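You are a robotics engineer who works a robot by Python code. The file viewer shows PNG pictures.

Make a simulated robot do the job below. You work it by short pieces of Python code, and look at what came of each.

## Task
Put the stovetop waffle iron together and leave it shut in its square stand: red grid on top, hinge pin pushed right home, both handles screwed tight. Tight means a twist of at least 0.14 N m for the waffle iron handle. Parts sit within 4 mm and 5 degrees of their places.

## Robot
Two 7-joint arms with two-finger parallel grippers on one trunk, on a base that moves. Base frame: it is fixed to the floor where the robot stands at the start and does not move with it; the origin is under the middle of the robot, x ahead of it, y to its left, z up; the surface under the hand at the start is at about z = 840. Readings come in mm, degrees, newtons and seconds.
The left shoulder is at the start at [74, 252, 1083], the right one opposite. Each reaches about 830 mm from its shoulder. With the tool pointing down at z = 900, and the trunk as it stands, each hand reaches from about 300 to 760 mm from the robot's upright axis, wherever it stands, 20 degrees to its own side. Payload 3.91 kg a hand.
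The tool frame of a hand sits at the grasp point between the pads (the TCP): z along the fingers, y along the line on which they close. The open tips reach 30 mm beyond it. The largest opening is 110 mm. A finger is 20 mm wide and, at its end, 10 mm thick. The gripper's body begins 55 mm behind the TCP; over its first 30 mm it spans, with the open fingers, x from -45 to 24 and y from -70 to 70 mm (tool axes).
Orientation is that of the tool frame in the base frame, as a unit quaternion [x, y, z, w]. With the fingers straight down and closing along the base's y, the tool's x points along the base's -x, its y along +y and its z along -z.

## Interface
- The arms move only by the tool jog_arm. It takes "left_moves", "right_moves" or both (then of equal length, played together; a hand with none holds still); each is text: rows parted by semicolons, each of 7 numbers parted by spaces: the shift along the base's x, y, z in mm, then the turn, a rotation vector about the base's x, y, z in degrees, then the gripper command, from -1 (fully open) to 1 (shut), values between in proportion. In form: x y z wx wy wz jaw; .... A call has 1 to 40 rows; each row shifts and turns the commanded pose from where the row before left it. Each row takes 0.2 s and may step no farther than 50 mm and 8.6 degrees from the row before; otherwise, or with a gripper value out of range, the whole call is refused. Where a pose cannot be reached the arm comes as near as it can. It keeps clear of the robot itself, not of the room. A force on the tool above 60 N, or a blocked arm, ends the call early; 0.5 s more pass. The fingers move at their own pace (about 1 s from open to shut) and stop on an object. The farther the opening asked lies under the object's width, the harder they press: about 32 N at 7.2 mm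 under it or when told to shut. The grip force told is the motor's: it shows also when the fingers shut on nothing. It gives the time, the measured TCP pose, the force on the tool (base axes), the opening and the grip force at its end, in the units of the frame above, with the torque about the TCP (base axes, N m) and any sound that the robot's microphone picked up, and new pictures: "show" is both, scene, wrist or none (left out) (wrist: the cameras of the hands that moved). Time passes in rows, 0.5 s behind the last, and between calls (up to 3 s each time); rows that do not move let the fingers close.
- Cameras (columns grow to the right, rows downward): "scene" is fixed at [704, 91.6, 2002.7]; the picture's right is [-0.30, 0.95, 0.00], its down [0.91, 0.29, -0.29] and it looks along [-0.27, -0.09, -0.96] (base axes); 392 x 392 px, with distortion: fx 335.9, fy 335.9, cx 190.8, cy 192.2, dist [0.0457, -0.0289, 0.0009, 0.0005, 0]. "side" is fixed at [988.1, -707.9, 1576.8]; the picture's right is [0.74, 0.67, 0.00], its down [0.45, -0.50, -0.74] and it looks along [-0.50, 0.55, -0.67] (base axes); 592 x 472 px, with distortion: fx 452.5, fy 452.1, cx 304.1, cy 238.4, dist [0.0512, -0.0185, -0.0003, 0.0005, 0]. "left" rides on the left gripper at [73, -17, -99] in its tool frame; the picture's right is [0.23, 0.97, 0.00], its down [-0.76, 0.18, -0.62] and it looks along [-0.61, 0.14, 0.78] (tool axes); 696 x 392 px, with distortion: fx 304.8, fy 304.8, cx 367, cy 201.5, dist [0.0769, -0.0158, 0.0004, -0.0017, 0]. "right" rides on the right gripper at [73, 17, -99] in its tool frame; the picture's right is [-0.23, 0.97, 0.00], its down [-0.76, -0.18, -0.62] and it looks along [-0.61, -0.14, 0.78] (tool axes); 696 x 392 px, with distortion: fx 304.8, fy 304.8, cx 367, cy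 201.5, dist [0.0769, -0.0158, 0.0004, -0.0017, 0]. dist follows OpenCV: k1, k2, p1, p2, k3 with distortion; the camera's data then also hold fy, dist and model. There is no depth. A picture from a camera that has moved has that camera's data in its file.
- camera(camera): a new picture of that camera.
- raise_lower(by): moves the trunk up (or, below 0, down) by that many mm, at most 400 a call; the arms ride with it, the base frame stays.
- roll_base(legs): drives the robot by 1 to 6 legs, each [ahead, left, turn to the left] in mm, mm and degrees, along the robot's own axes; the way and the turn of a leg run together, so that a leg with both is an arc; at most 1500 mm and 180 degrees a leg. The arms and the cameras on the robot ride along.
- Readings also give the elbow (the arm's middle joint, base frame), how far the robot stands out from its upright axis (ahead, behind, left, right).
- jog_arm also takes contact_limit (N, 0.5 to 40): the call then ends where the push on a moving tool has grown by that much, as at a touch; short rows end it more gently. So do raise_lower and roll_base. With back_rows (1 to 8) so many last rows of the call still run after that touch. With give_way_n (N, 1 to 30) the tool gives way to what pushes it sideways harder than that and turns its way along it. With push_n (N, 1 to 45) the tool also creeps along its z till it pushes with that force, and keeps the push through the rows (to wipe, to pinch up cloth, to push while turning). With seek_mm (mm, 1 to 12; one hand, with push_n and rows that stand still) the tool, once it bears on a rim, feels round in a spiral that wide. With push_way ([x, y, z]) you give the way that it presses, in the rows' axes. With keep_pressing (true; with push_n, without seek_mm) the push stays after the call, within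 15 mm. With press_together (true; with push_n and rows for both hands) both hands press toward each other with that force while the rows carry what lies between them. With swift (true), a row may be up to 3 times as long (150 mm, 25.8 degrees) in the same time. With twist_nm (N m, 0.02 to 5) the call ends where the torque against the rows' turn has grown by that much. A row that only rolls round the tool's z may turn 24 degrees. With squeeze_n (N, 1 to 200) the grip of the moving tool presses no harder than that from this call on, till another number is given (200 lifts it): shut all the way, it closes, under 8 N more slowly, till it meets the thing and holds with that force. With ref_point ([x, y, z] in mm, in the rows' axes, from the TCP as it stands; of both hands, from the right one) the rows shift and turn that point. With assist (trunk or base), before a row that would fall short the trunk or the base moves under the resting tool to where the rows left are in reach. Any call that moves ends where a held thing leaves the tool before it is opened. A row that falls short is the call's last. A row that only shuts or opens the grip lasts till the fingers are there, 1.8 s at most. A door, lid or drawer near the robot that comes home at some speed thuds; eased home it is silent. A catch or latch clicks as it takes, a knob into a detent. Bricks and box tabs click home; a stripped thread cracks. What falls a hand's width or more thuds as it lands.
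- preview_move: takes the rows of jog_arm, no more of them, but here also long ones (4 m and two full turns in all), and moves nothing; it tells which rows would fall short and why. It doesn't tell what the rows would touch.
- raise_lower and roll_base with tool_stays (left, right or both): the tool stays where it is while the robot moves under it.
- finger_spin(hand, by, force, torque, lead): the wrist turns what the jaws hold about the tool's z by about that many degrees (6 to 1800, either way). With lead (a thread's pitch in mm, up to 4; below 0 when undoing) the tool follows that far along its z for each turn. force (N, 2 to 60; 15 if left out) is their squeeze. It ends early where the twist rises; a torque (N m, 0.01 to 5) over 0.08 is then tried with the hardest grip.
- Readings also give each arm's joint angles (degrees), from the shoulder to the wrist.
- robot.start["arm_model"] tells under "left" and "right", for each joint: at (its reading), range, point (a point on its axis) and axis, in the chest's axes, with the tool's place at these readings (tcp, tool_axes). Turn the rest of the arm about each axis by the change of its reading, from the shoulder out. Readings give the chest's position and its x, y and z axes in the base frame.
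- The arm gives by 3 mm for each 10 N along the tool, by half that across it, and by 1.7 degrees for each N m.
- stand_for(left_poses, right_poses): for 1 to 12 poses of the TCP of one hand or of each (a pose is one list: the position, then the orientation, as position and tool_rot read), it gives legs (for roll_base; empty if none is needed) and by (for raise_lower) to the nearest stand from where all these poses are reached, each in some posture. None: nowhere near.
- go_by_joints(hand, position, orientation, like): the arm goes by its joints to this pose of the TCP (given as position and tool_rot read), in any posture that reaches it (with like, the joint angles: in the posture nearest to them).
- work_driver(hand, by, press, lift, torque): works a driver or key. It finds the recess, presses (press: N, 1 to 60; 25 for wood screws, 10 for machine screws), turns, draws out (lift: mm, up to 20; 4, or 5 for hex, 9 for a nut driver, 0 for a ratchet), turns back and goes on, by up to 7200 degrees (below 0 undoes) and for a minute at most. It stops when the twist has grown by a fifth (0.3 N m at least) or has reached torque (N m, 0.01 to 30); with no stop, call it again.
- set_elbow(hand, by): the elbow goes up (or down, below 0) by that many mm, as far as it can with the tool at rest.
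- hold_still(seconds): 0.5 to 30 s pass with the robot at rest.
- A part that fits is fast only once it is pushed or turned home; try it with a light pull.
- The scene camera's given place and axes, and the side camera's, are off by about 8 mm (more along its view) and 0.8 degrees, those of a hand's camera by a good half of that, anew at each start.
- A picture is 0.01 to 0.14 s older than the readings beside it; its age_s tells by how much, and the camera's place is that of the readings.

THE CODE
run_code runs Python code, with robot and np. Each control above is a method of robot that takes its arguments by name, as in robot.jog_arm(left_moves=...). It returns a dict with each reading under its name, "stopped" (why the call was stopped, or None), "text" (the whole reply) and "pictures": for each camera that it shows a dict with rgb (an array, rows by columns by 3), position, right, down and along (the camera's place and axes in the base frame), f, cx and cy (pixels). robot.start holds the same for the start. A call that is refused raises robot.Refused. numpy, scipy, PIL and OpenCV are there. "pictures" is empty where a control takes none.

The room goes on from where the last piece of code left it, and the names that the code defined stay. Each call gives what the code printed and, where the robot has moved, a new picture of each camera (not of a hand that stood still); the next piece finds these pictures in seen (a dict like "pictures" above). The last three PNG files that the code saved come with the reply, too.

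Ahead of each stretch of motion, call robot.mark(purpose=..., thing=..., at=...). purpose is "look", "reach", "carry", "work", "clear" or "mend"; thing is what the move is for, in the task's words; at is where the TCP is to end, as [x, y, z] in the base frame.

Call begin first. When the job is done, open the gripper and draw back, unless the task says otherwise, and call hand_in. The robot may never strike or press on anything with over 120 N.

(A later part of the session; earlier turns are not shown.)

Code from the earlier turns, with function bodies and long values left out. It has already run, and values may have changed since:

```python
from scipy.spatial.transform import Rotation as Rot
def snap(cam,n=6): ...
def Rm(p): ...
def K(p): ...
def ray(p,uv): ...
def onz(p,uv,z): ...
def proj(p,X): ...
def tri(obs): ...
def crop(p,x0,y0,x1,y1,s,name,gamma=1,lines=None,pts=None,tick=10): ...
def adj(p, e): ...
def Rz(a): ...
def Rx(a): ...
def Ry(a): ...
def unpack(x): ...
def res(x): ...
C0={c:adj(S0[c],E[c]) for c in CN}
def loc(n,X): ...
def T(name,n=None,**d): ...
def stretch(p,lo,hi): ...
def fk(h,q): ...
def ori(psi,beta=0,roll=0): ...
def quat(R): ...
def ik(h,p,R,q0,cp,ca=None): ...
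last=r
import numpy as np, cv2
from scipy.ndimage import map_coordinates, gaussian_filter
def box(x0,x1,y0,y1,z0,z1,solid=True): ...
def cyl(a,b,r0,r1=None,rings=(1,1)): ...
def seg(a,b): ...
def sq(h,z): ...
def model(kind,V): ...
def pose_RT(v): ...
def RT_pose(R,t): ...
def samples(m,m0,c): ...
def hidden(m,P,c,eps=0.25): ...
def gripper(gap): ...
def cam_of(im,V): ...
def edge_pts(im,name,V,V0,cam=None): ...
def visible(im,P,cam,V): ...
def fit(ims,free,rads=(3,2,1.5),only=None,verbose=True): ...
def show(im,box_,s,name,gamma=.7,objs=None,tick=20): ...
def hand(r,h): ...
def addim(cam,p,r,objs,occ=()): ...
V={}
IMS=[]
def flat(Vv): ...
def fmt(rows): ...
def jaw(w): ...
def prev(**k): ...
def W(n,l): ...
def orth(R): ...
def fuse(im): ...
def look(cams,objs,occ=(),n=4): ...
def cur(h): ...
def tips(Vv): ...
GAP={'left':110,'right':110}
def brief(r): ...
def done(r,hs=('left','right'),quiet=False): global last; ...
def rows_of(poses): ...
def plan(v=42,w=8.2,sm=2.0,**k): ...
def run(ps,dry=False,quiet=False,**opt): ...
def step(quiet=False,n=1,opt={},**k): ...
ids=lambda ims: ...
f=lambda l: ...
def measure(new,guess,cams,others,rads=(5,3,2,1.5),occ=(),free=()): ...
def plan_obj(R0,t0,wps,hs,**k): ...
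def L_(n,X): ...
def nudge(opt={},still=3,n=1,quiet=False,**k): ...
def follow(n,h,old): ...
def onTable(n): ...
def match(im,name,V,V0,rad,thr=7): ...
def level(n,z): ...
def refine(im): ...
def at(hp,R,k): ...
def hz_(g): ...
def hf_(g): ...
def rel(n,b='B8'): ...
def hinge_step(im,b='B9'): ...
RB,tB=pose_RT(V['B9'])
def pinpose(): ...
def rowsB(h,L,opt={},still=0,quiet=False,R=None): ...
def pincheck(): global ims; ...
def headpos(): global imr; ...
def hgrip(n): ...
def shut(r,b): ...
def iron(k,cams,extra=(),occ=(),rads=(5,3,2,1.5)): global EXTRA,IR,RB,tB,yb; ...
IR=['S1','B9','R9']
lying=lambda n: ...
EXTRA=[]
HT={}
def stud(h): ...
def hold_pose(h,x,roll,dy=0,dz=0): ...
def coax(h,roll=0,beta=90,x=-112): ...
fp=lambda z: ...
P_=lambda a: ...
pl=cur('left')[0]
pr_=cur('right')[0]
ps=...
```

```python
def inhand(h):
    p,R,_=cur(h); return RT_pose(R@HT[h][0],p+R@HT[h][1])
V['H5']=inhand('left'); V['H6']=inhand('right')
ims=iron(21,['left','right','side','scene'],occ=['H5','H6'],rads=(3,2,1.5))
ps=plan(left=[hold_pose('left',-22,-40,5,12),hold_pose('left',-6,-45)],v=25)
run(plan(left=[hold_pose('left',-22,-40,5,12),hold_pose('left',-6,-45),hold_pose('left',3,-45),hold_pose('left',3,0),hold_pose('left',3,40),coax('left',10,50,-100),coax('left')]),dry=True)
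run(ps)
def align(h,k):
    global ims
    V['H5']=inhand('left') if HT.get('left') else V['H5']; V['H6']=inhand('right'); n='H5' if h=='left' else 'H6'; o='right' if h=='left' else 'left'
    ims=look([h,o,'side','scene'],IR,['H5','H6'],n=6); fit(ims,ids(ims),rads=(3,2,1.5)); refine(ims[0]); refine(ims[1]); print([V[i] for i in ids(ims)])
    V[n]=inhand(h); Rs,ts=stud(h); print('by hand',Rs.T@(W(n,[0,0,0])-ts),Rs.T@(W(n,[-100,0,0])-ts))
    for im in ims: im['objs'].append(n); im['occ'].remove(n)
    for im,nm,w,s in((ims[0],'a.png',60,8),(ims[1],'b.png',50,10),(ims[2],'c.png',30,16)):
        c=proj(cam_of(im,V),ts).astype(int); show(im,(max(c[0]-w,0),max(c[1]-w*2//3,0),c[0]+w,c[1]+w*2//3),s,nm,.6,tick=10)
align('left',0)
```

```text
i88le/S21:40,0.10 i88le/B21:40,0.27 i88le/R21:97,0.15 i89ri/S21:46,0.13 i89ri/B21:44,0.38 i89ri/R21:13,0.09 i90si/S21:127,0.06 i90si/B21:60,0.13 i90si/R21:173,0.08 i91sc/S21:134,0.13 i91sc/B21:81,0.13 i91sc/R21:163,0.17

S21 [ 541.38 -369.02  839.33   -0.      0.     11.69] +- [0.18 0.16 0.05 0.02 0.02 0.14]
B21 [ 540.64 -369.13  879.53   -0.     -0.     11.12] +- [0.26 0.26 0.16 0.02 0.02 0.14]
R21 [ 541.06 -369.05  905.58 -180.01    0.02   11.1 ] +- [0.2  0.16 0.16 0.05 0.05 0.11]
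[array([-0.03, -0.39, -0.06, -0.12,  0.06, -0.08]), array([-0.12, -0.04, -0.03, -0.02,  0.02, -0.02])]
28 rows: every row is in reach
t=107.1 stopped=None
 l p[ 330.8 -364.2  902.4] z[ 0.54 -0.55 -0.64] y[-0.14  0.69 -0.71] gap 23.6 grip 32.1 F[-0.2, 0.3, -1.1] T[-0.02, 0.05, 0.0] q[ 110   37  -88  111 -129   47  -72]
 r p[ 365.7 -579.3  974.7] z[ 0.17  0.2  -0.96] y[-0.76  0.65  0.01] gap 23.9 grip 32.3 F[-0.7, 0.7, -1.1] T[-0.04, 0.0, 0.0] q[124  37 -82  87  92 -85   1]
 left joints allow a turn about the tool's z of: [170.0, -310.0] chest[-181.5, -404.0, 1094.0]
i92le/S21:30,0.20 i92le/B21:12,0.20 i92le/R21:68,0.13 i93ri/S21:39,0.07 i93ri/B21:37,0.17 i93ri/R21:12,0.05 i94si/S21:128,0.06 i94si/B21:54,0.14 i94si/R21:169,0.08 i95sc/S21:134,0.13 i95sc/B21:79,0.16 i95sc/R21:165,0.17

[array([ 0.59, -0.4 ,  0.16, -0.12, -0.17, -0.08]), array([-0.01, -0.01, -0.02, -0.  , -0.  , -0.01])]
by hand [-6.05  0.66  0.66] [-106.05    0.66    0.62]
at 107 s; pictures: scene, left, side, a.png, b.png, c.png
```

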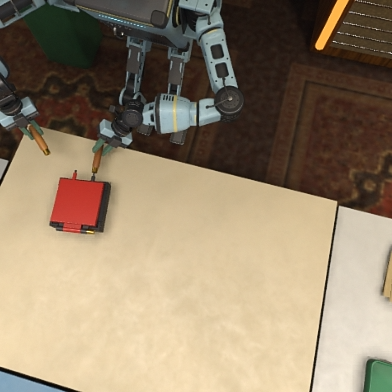

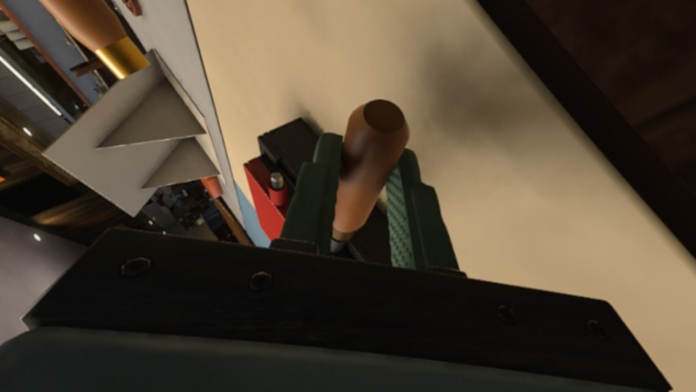

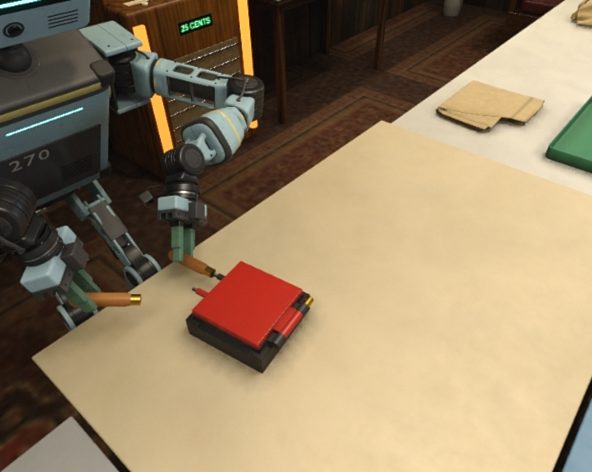

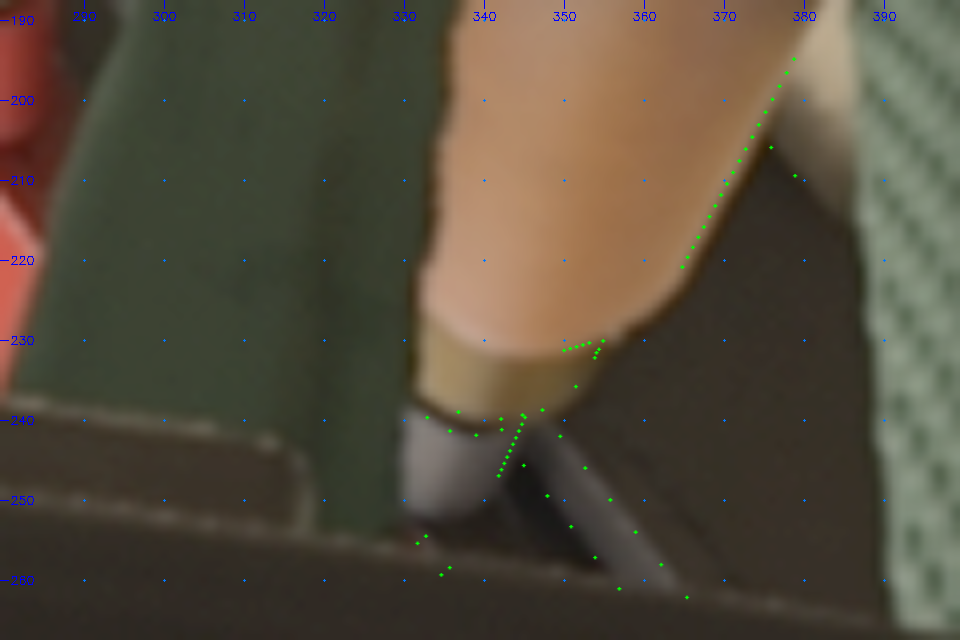

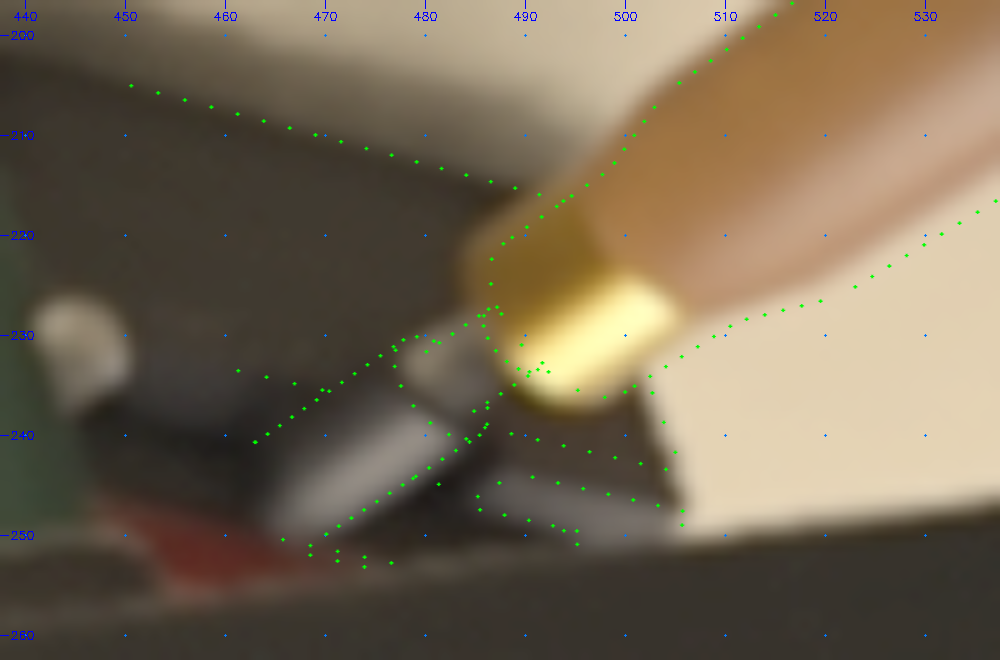

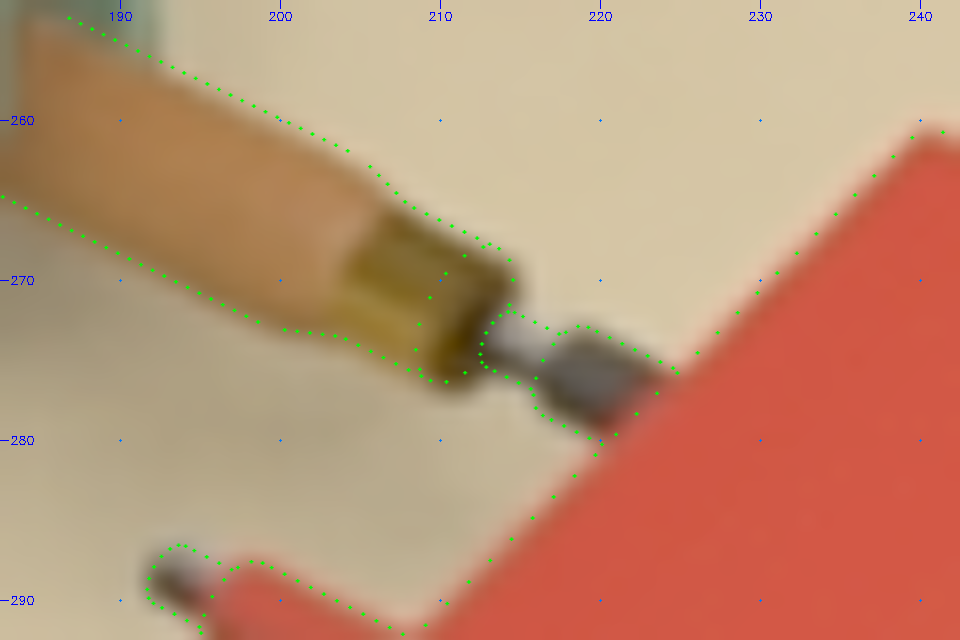

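```python
def hfit(h,n,ims,rads=(4,2,1.5)):
    global EXTRA
    r0=V[n][3]; EXTRA=[lambda Vv:np.array([(Vv[n][3]-r0)/.01])]; fit(ims,[n]+ids(ims),rads=rads); EXTRA=[]
    Rs,ts=stud(h); a=Rs.T@(W(n,[0,0,0])-ts); b=Rs.T@(W(n,[-100,0,0])-ts); print('seen',a,b); return a,b
a,b=hfit('left','H5',ims)
def views(ims,h):
    for im,nm,w,s in((ims[0],'a.png',60,8),(ims[1],'b.png',70,8),(ims[2],'c.png',30,16)):
        c=proj(cam_of(im,V),stud(h)[1]).astype(int); show(im,(max(c[0]-w,0),max(c[1]-w*2//3,0),c[0]+w,c[1]+w*2//3),s,nm,.6,tick=10)
views(ims,'left')
refine(ims[0]); p,R,_=cur('left'); Rh,th=pose_RT(V['H5']); print(R.T@Rh[:,0]*100,R.T@(th-p),HT['left'][1])
```

```text
i92le/S21:30,0.18 i92le/B21:12,0.14 i92le/R21:68,0.12 i92le/H5:59,0.16 i93ri/S21:40,0.11 i93ri/B21:32,0.19 i93ri/R21:12,0.07 i93ri/H5:108,0.13 i94si/S21:128,0.06 i94si/B21:53,0.14 i94si/R21:169,0.08 i94si/H5:90,0.11 i95sc/S21:134,0.13 i95sc/B21:77,0.16 i95sc/R21:165,0.17 i95sc/H5:70,0.15

H5 [ 421.63 -361.3   885.09  -44.97    0.06   11.54] +- [0.26 0.2  0.26 0.01 0.17 0.15]
seen [-4.26  0.63 -0.74] [-104.26   -0.1    -0.64]
[-90.94   0.12  41.59] [-72.78   0.18  57.68] [-71.73  -0.85  56.19]
at 107 s; pictures: a.png, b.png, c.png
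```

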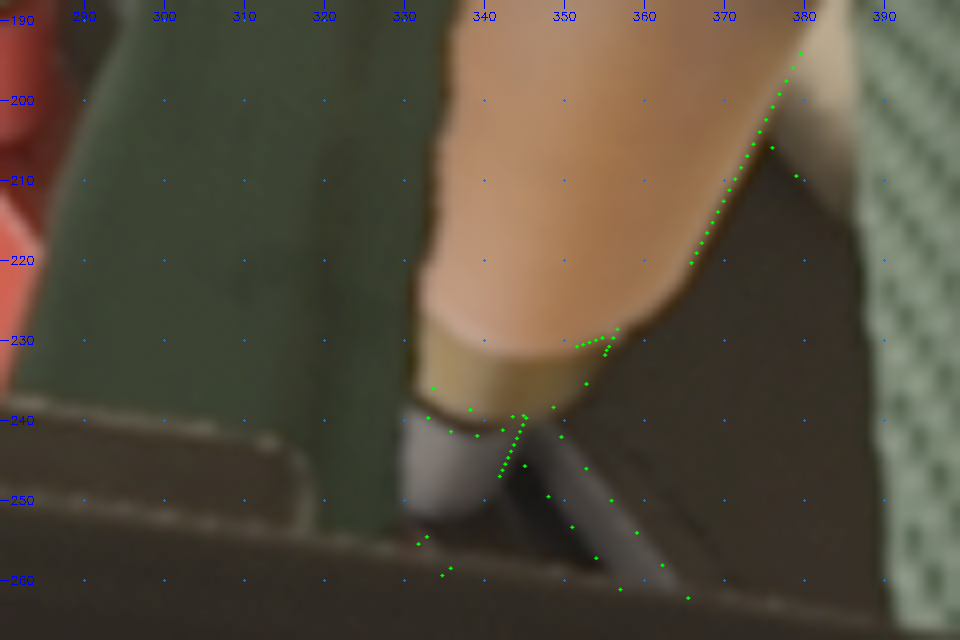

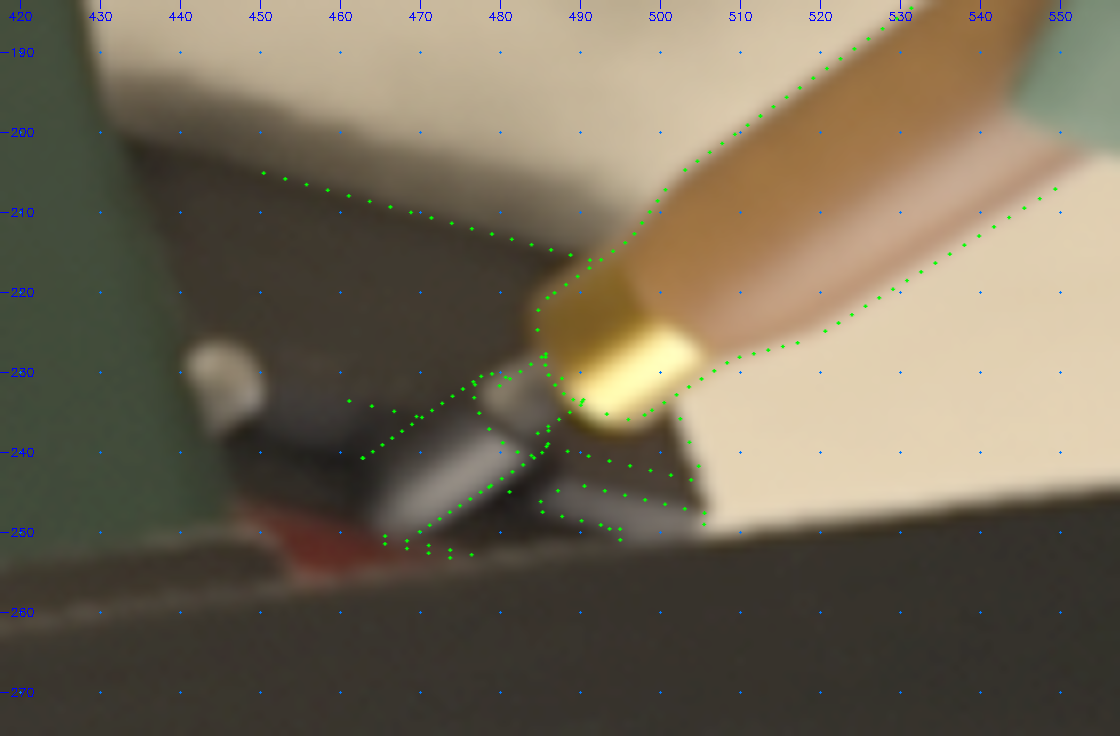

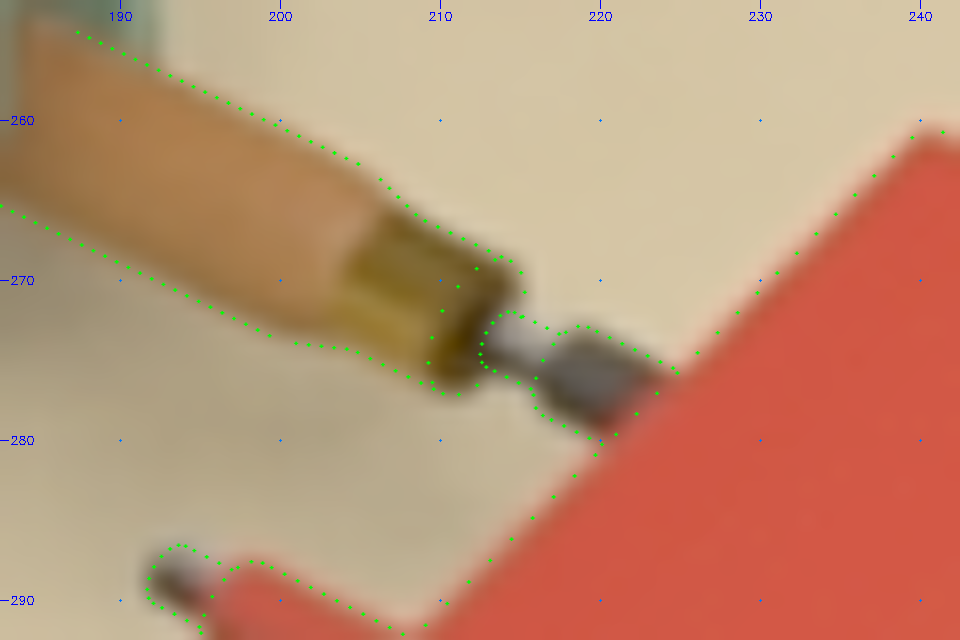

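```python
HT['left']=(R.T@Rh,R.T@(th-p))
robot.mark(purpose="work",thing="handle of the black grid",at=list(hold_pose('left',5,40)[0].round()))
rowsB('left',[[1.5,-.4,.6],[1.5,-.1,.1]]+[[1,0,0]]*12,dict(contact_limit=3.5))
def hsee(h,show_=True,cams=None):
    global ims
    n='H5' if h=='left' else 'H6'; o='right' if h=='left' else 'left'
    if HT.get(h): V[n]=inhand(h)
    ims=look(cams or [h,o,'side','scene'],IR+[n],['H6' if n=='H5' else 'H5'],n=4); r=hfit(h,n,ims); refine(ims[0])
    if show_: views(ims,h)
    return r
a,b=hsee('left')
```

```text
t=110.0 stopped=stopped in row 12 (left hand): the force on the tool changed by as much as was asked; the commanded pose now lies on the row's line, as far along as the tool got
 l p[ 341.1 -362.6  901.2] z[ 0.54 -0.55 -0.64] y[-0.14  0.69 -0.71] gap 23.6 grip 31.9 F[-0.2, 0.2, -0.6] T[-0.03, -0.05, -0.02] q[ 112   37  -89  109 -128   45  -74]
 r p[ 365.6 -579.3  974.7] z[ 0.17  0.2  -0.96] y[-0.76  0.65  0.01] gap 23.9 grip 32.0 F[0.0, 0.5, -0.3] T[-0.01, 0.03, 0.0] q[124  37 -82  87  92 -85   1]
 left joints allow a turn about the tool's z of: [170.0, -310.0]
 stopped in row 12 (left hand): the force on the tool changed by as much as was asked; the commanded pose now lies on the row's line, as far along as the tool got chest[-180.9, -404.0, 1092.3]
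i96le/S21:39,0.17 i96le/B21:10,0.25 i96le/R21:76,0.17 i96le/H5:62,0.15 i97ri/S21:39,0.12 i97ri/B21:18,0.13 i97ri/R21:12,0.07 i97ri/H5:103,0.17 i98si/S21:127,0.06 i98si/B21:42,0.08 i98si/R21:174,0.10 i98si/H5:89,0.13 i99sc/S21:134,0.13 i99sc/B21:64,0.14 i99sc/R21:168,0.17 i99sc/H5:69,0.11

H5 [ 431.74 -359.61  885.46  -44.99   -0.04   11.51] +- [0.26 0.2  0.26 0.01 0.16 0.15]
seen [ 5.98  0.34 -0.37] [-94.02  -0.35  -0.45]
at 110 s; pictures: scene, left, side, a.png, b.png, c.png
```

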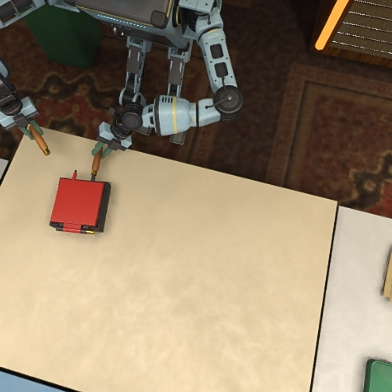

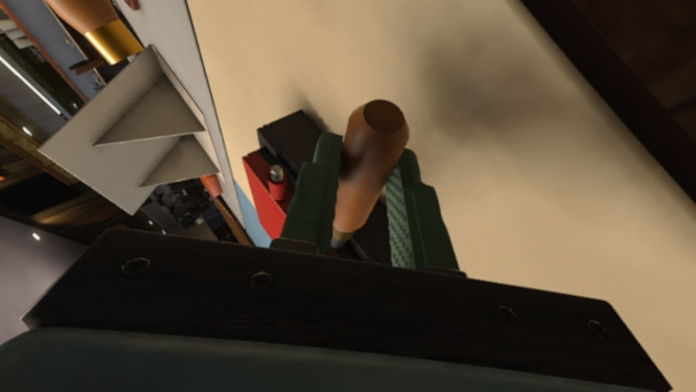

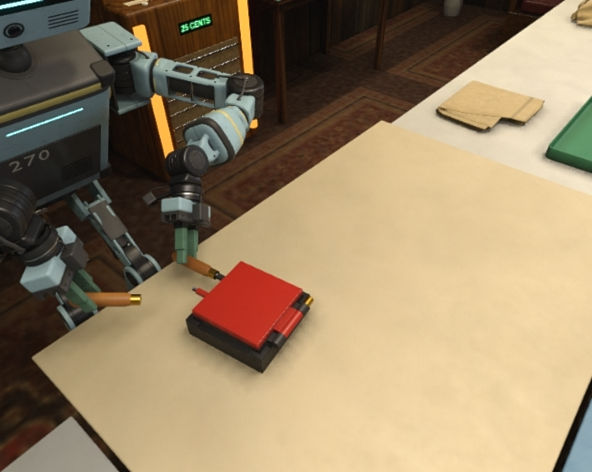

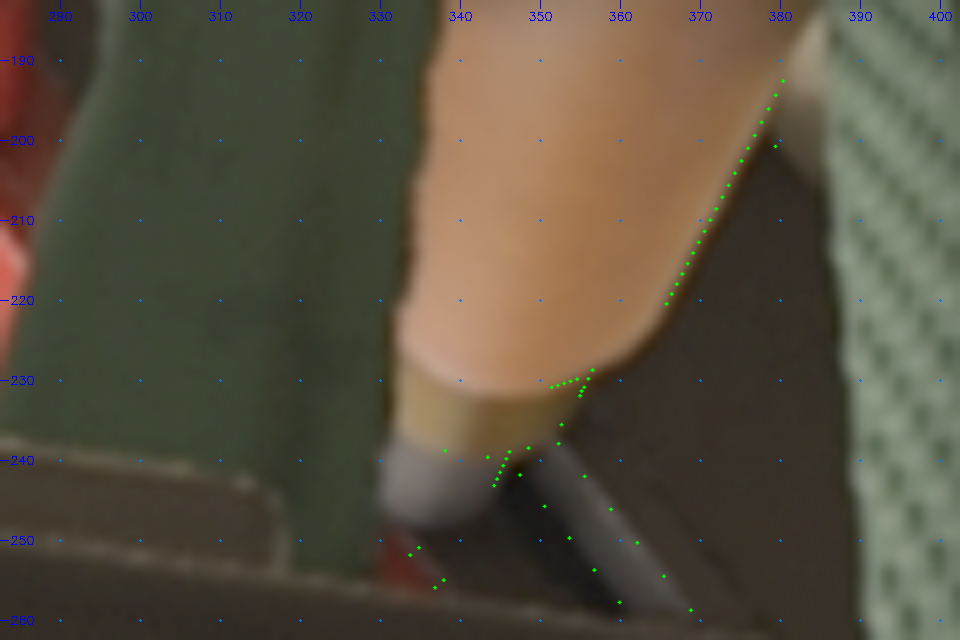

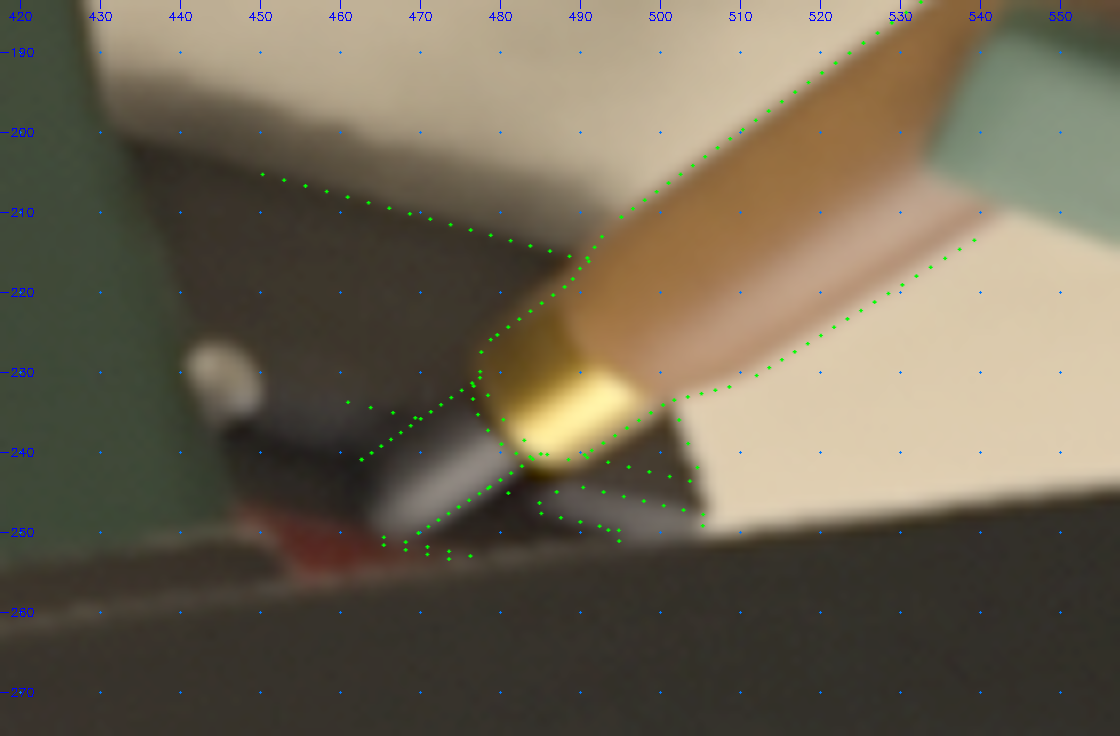

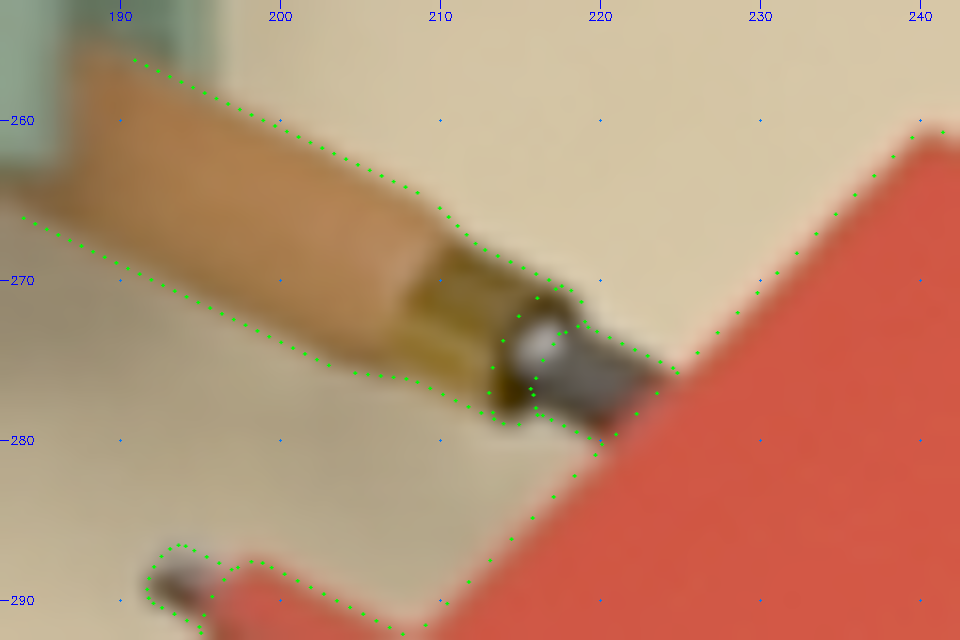

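```python
def swing(h,ang,adv,pre=0,n=None,opt={},still=2):
    nm='H5' if h=='left' else 'H6'; p,R,_=cur(h); Rs,ts=stud(h); u=Rs[:,0]; c=p+R@(HT[h][1]-80*HT[h][0][:,0])
    n=n or int(np.ceil(abs(ang)/6.5))+1; s=np.r_[0,np.cumsum([.5]+[1]*(n-2)+[.5])]; s/=s[-1]
    ps=[(p,R,GAP[h])] if pre else []
    for x in s:
        Q=Rot.from_rotvec(u*np.radians(ang*x)).as_matrix(); ps.append((c+Q@(p-c)+u*(pre+adv*x),Q@R,GAP[h]))
    return run({h:ps+[ps[-1]]*still},**opt)
rowsB('left',[[1.8,0,0]],still=3)
swing('left',85,0.5,opt=dict(twist_nm=0.3),still=3)
a,b=hsee('left')
```

```text
t=110.9 stopped=None
 l p[ 341.1 -362.6  901.2] z[ 0.54 -0.55 -0.64] y[-0.14  0.69 -0.71] gap 23.6 grip 31.8 F[-2.9, -0.3, 2.3] T[-0.01, -0.01, 0.0] q[ 112   37  -89  109 -128   45  -74]
 r p[ 365.3 -579.3  974.9] z[ 0.17  0.21 -0.96] y[-0.76  0.65  0.01] gap 23.9 grip 31.9 F[0.3, 0.1, -0.6] T[-0.05, 0.01, -0.01] q[124  37 -82  87  92 -85   1]
 left_mean force: [-2.37, -0.45, 2.19]
 right_mean force: [-0.1, -0.17, -0.81]
 left joints allow a turn about the tool's z of: [170.0, -310.0] chest[-181.2, -404.0, 1092.3]
t=114.6 stopped=None
 l p[ 348.4 -391.9  903.2] z[ 0.3   0.66 -0.69] y[-0.16  0.75  0.64] gap 23.6 grip 31.8 F[-2.7, 0.3, -2.2] T[-0.02, 0.08, 0.24] q[ 128  -12 -112   60 -104  107 -110]
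 r p[ 365.5 -579.1  974.9] z[ 0.17  0.21 -0.96] y[-0.76  0.65  0.01] gap 23.9 grip 31.8 F[0.4, -0.1, -1.2] T[0.01, 0.01, -0.01] q[124  37 -82  87  92 -85   1]
 left_mean force: [-3.43, 0.22, -1.67]
 right_mean force: [0.37, 0.23, -0.65]
 left joints allow a turn about the tool's z of: [50.0, -280.0] chest[-181.1, -403.9, 1092.3]
i100le/S21:17,0.03 i100le/B21:5,0.13 i100le/R21:20,0.10 i100le/H5:57,0.13 i101ri/S21:22,0.09 i101ri/B21:1,0.20 i101ri/R21:13,0.08 i101ri/H5:12,0.25 i102si/S21:128,0.09 i102si/B21:42,0.24 i102si/R21:189,0.21 i102si/H5:68,0.09 i103sc/S21:132,0.11 i103sc/B21:69,0.30 i103sc/R21:159,0.27 i103sc/H5:67,0.20

H5 [ 433.51 -360.94  886.49   39.87   -0.41   10.94] +- [0.58 0.4  0.42 0.01 0.36 0.44]
seen [ 7.47 -1.31  0.67] [-92.53  -0.99  -0.04]
at 115 s; pictures: scene, left, side, a.png, b.png, c.png
```

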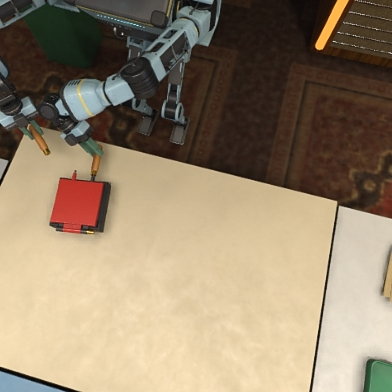

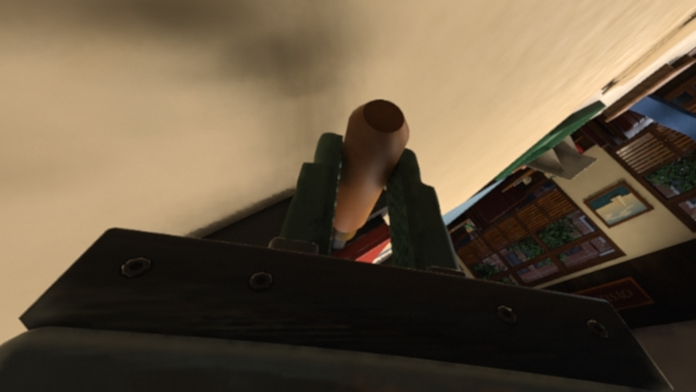

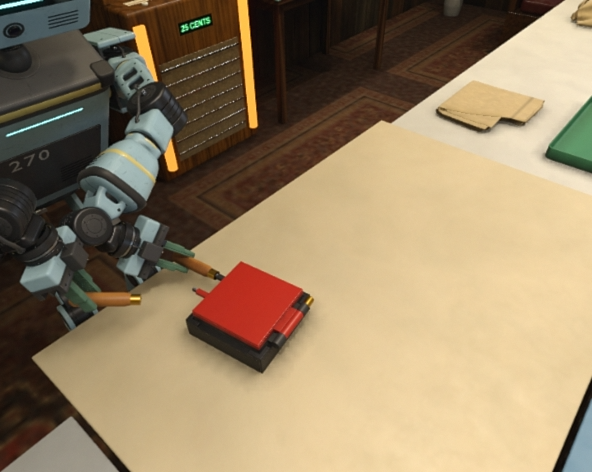

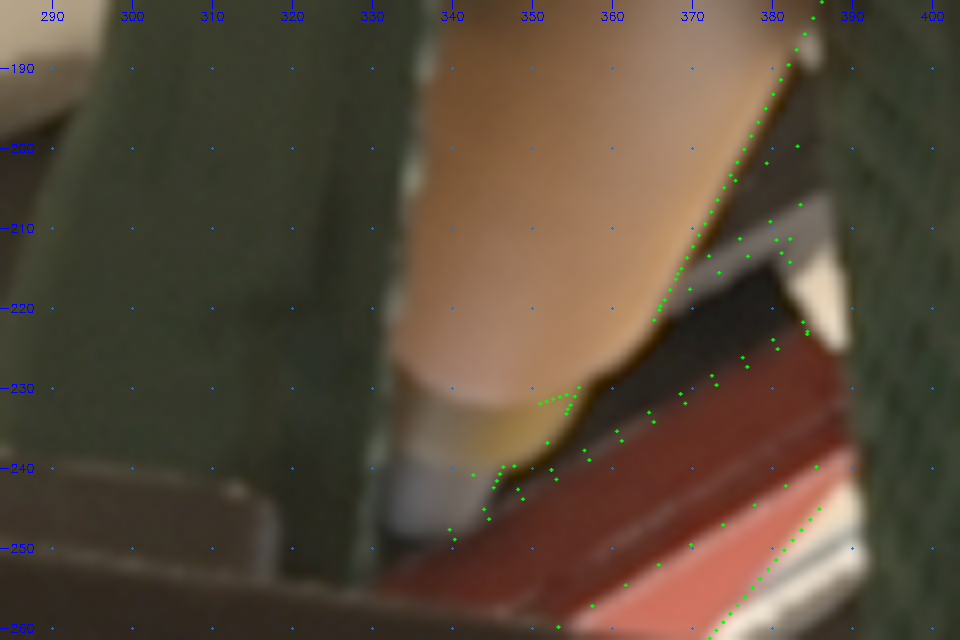

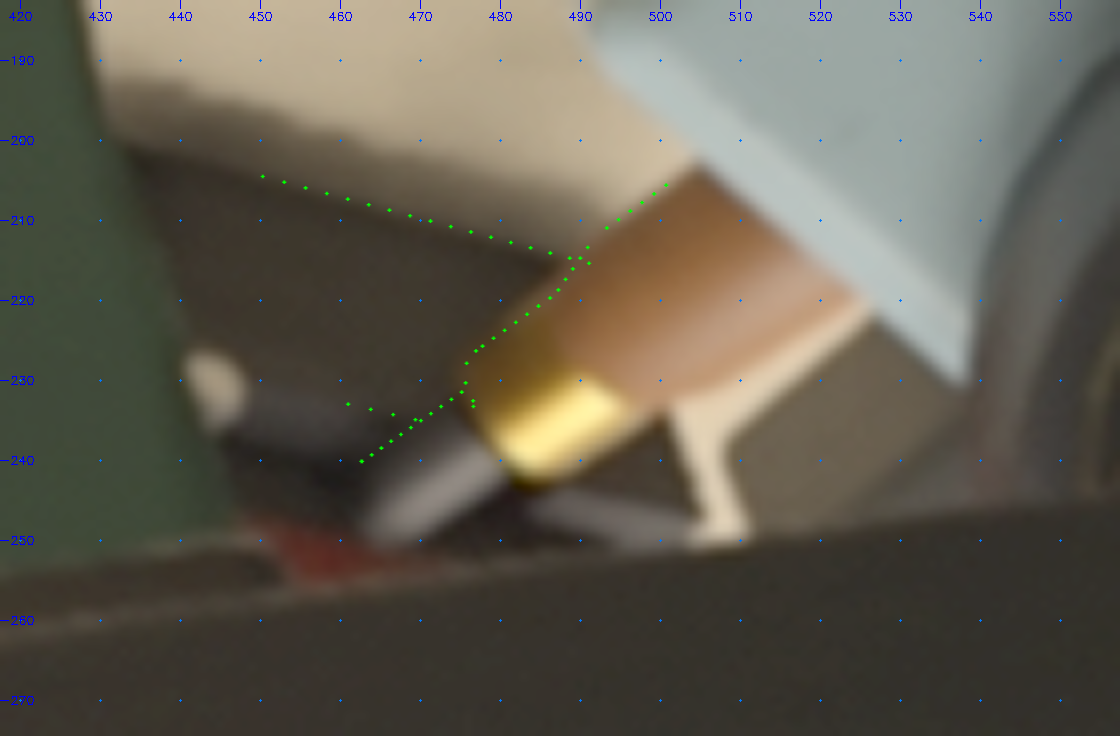

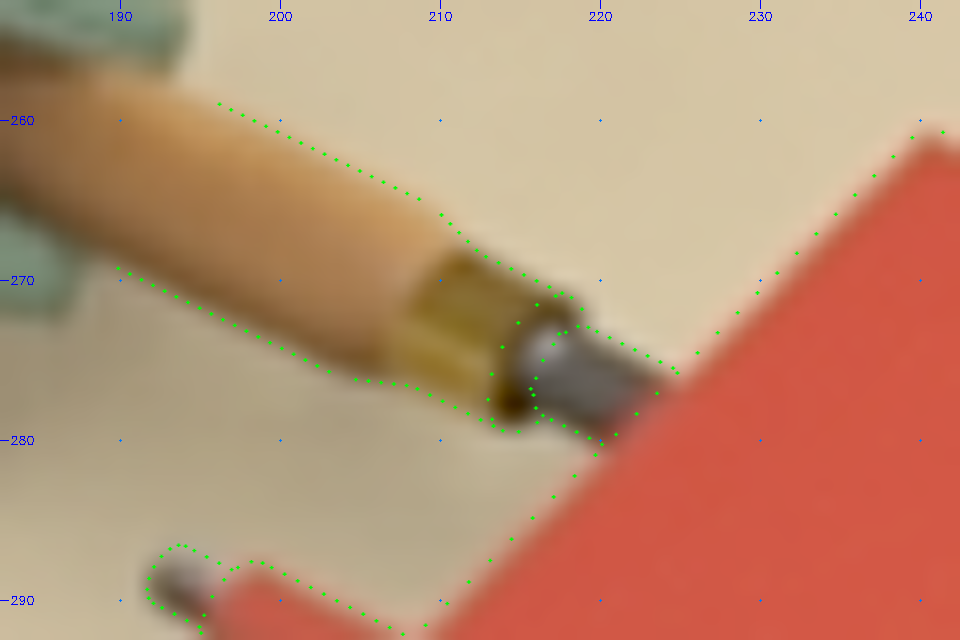

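```python
rowsB('left',[[-1.8,0,0],[-1.8,0,0]],still=3)
V['H5']=inhand('left')
ims=iron(22,['left','right','side','scene'],extra=['H5'],occ=['H6'],rads=(3,2,1.5)); a,b=hfit('left','H5',ims)
```

```text
t=115.7 stopped=None
 l p[ 347.6 -390.5  902.8] z[ 0.3   0.66 -0.69] y[-0.15  0.75  0.64] gap 23.6 grip 31.7 F[2.2, 0.6, -0.4] T[-0.03, 0.03, 0.05] q[ 128  -12 -112   60 -104  106 -110]
 r p[ 365.7 -579.1  974.6] z[ 0.17  0.2  -0.96] y[-0.76  0.65  0.01] gap 23.9 grip 32.2 F[-0.2, -0.6, -1.1] T[-0.02, 0.01, 0.0] q[124  37 -82  87  92 -85   1]
 left_mean force: [2.81, 0.61, -0.49]
 right_mean force: [0.05, -0.19, -0.31]
 left joints allow a turn about the tool's z of: [60.0, -280.0] chest[-180.8, -403.8, 1092.3]
i104le/S22:16,0.05 i104le/B22:6,1.04 i104le/R22:19,0.23 i104le/H5:58,0.24 i105ri/S22:23,0.07 i105ri/B22:2,0.12 i105ri/R22:12,0.05 i105ri/H5:7,1.21 i106si/S22:126,0.07 i106si/B22:35,0.08 i106si/R22:176,0.09 i106si/H5:69,0.74 i107sc/S22:136,0.12 i107sc/B22:65,0.15 i107sc/R22:162,0.16 i107sc/H5:74,0.36

S22 [ 541.32 -369.04  839.33   -0.      0.     11.72] +- [0.2  0.18 0.05 0.02 0.02 0.15]
B22 [ 541.64 -369.34  879.74    0.      0.     11.26] +- [0.37 0.3  0.18 0.02 0.02 0.18]
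R22 [ 541.81 -369.34  905.78 -180.      0.01   11.25] +- [0.22 0.18 0.17 0.05 0.05 0.13]
[array([ 0.33,  0.1 ,  0.31, -0.08,  0.04, -0.06]), array([-0.04,  0.08, -0.04,  0.03,  0.01, -0.04])]
i104le/S22:18,0.09 i104le/B22:7,0.26 i104le/R22:20,0.15 i104le/H5:60,0.13 i105ri/S22:23,0.08 i105ri/B22:3,0.05 i105ri/R22:12,0.05 i105ri/H5:11,0.21 i106si/S22:127,0.07 i106si/B22:36,0.09 i106si/R22:176,0.09 i106si/H5:70,0.11 i107sc/S22:136,0.12 i107sc/B22:66,0.15 i107sc/R22:162,0.16 i107sc/H5:66,0.18

H5 [ 432.97 -360.89  886.51   40.03   -0.37   10.91] +- [0.51 0.33 0.31 0.01 0.27 0.34]
seen [ 6.08 -0.49  0.47] [-93.92   0.14  -0.17]
at 116 s; pictures: scene, side
```

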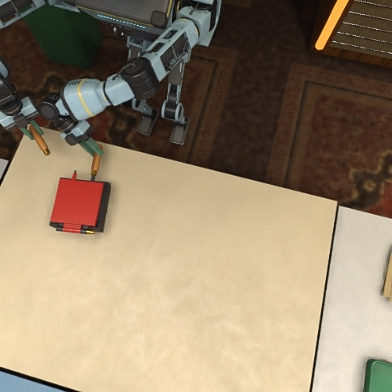

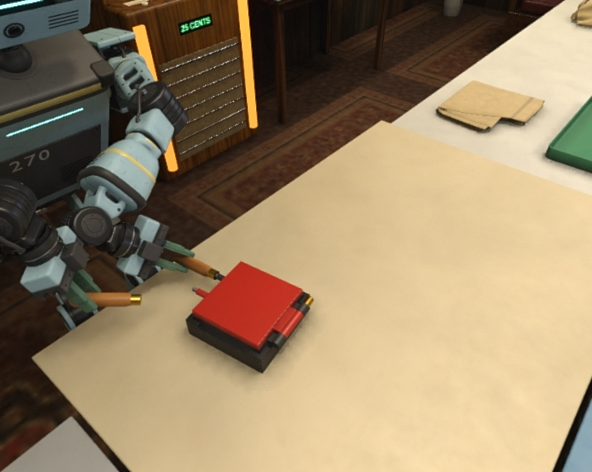

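```python
def to_coax(h,r0,r1,xe):
    Rs,ts=stud(h); k=np.array([0,0,22.]); p,R,_=cur(h); x0=(Rs.T@(p+R@k-ts))[0]
    return [at(ts+Rs@[x0+(xe+22-x0)*s,0,0],Rs@ori(0,25+65*s,r0+(r1-r0)*s),k) for s in(.25,.5,.75,1)]
robot.mark(purpose="reach",thing="handle of the black grid",at=list(coax('left',x=-109)[0].round()))
done(robot.jog_arm(left_moves=fmt([np.r_[RB@[1.4,0,0],0,0,0,1],[0,0,0,0,0,0,jaw(38)]])),['left'],True); GAP['left']=38
ps=plan(left=to_coax('left',40,-20,-109),w=7); run(ps,dry=True)
```

```text
15 rows: every row is in reach
at 116 s; pictures: scene, left, side
```

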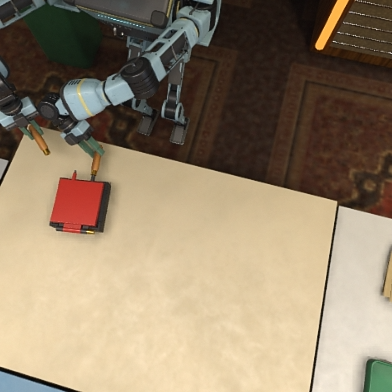

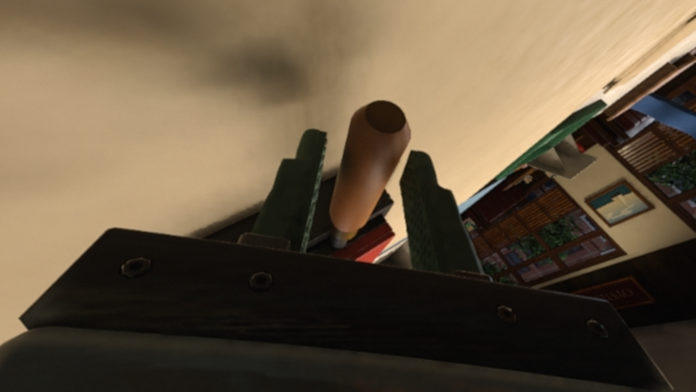

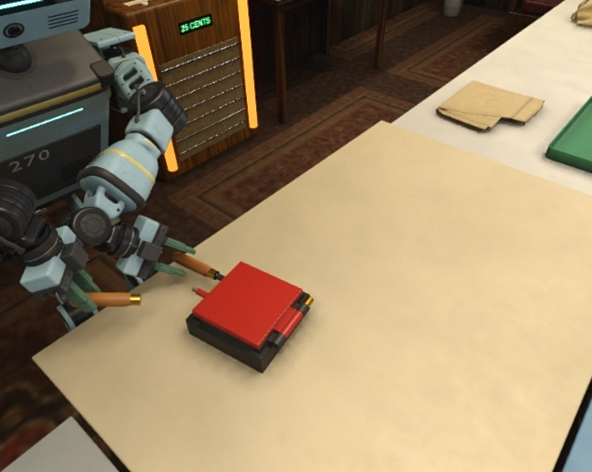

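```python
for im in (IMS[0],IMS[1]):
    cam=cam_of(im,V); f=gaussian_filter(im['p']['rgb'][...,1].astype(float),.5); xs=np.arange(270,320,.2)
    print([(y,round(xs[np.argmax(np.gradient(map_coordinates(f,proj(cam,np.c_[xs,np.full(len(xs),y),np.full(len(xs),839.3)])[:,::-1].T,order=3)))],1)) for y in(-310,-350,-390,-430,-620)])
print(coax('left',x=-109-55)[0],coax('right',x=-109-55)[0])
run(ps); HT['left']=None
a,b=hsee('left',False); p,R,_=cur('left'); Rs,ts=stud('left'); print('hand',Rs.T@(p-ts),Rs.T@R[:,2]*100)
show(ims[0],(200,50,550,300),4,'a.png',.6); show(ims[2],(90,170,260,320),7,'b.png',.7)
```

```text
[(-310, np.float64(286.6)), (-350, np.float64(287.6)), (-390, np.float64(290.2)), (-430, np.float64(291.0)), (-620, np.float64(294.0))]
[(-310, np.float64(286.4)), (-350, np.float64(288.4)), (-390, np.float64(290.0)), (-430, np.float64(292.0)), (-620, np.float64(299.8))]
[ 266.07 -393.64  886.04] [ 277.94 -452.4   899.5 ]
t=119.8 stopped=None
 l p[ 319.8 -381.9  884.6] z[0.98 0.19 0.  ] y[-0.18  0.92 -0.34] gap 38.6 grip 0.0 F[-0.2, 0.5, 0.0] T[-0.03, 0.02, -0.02] q[ 131   -8 -137  103 -158  108  -17]
 r p[ 366.3 -580.3  974.9] z[ 0.17  0.2  -0.96] y[-0.76  0.65  0.01] gap 23.9 grip 31.6 F[-0.2, -0.2, -0.6] T[-0.01, 0.03, -0.02] q[124  37 -82  87  92 -85   1]
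 left joints allow a turn about the tool's z of: [20.0, -190.0] chest[-180.6, -404.1, 1094.4]
i108le/S22:5,1.02 i108le/B22:4,1.10 i108le/R22:55,0.19 i108le/H5:93,0.26 i109ri/S22:42,0.07 i109ri/B22:16,0.15 i109ri/R22:13,0.13 i109ri/H5:79,0.61 i110si/S22:127,0.07 i110si/B22:36,0.12 i110si/R22:175,0.09 i110si/H5:107,0.15 i111sc/S22:135,0.12 i111sc/B22:64,0.15 i111sc/R22:162,0.16 i111sc/H5:116,0.18

H5 [ 433.02 -360.67  886.32   40.03   -0.38   11.34] +- [0.42 0.22 0.22 0.01 0.19 0.17]
seen [ 6.17 -0.28  0.28] [-93.83  -0.42  -0.38]
hand [-109.48    0.4    -1.26] [100.    -0.41   0.34]
at 120 s; pictures: scene, left, side, a.png, b.png
```

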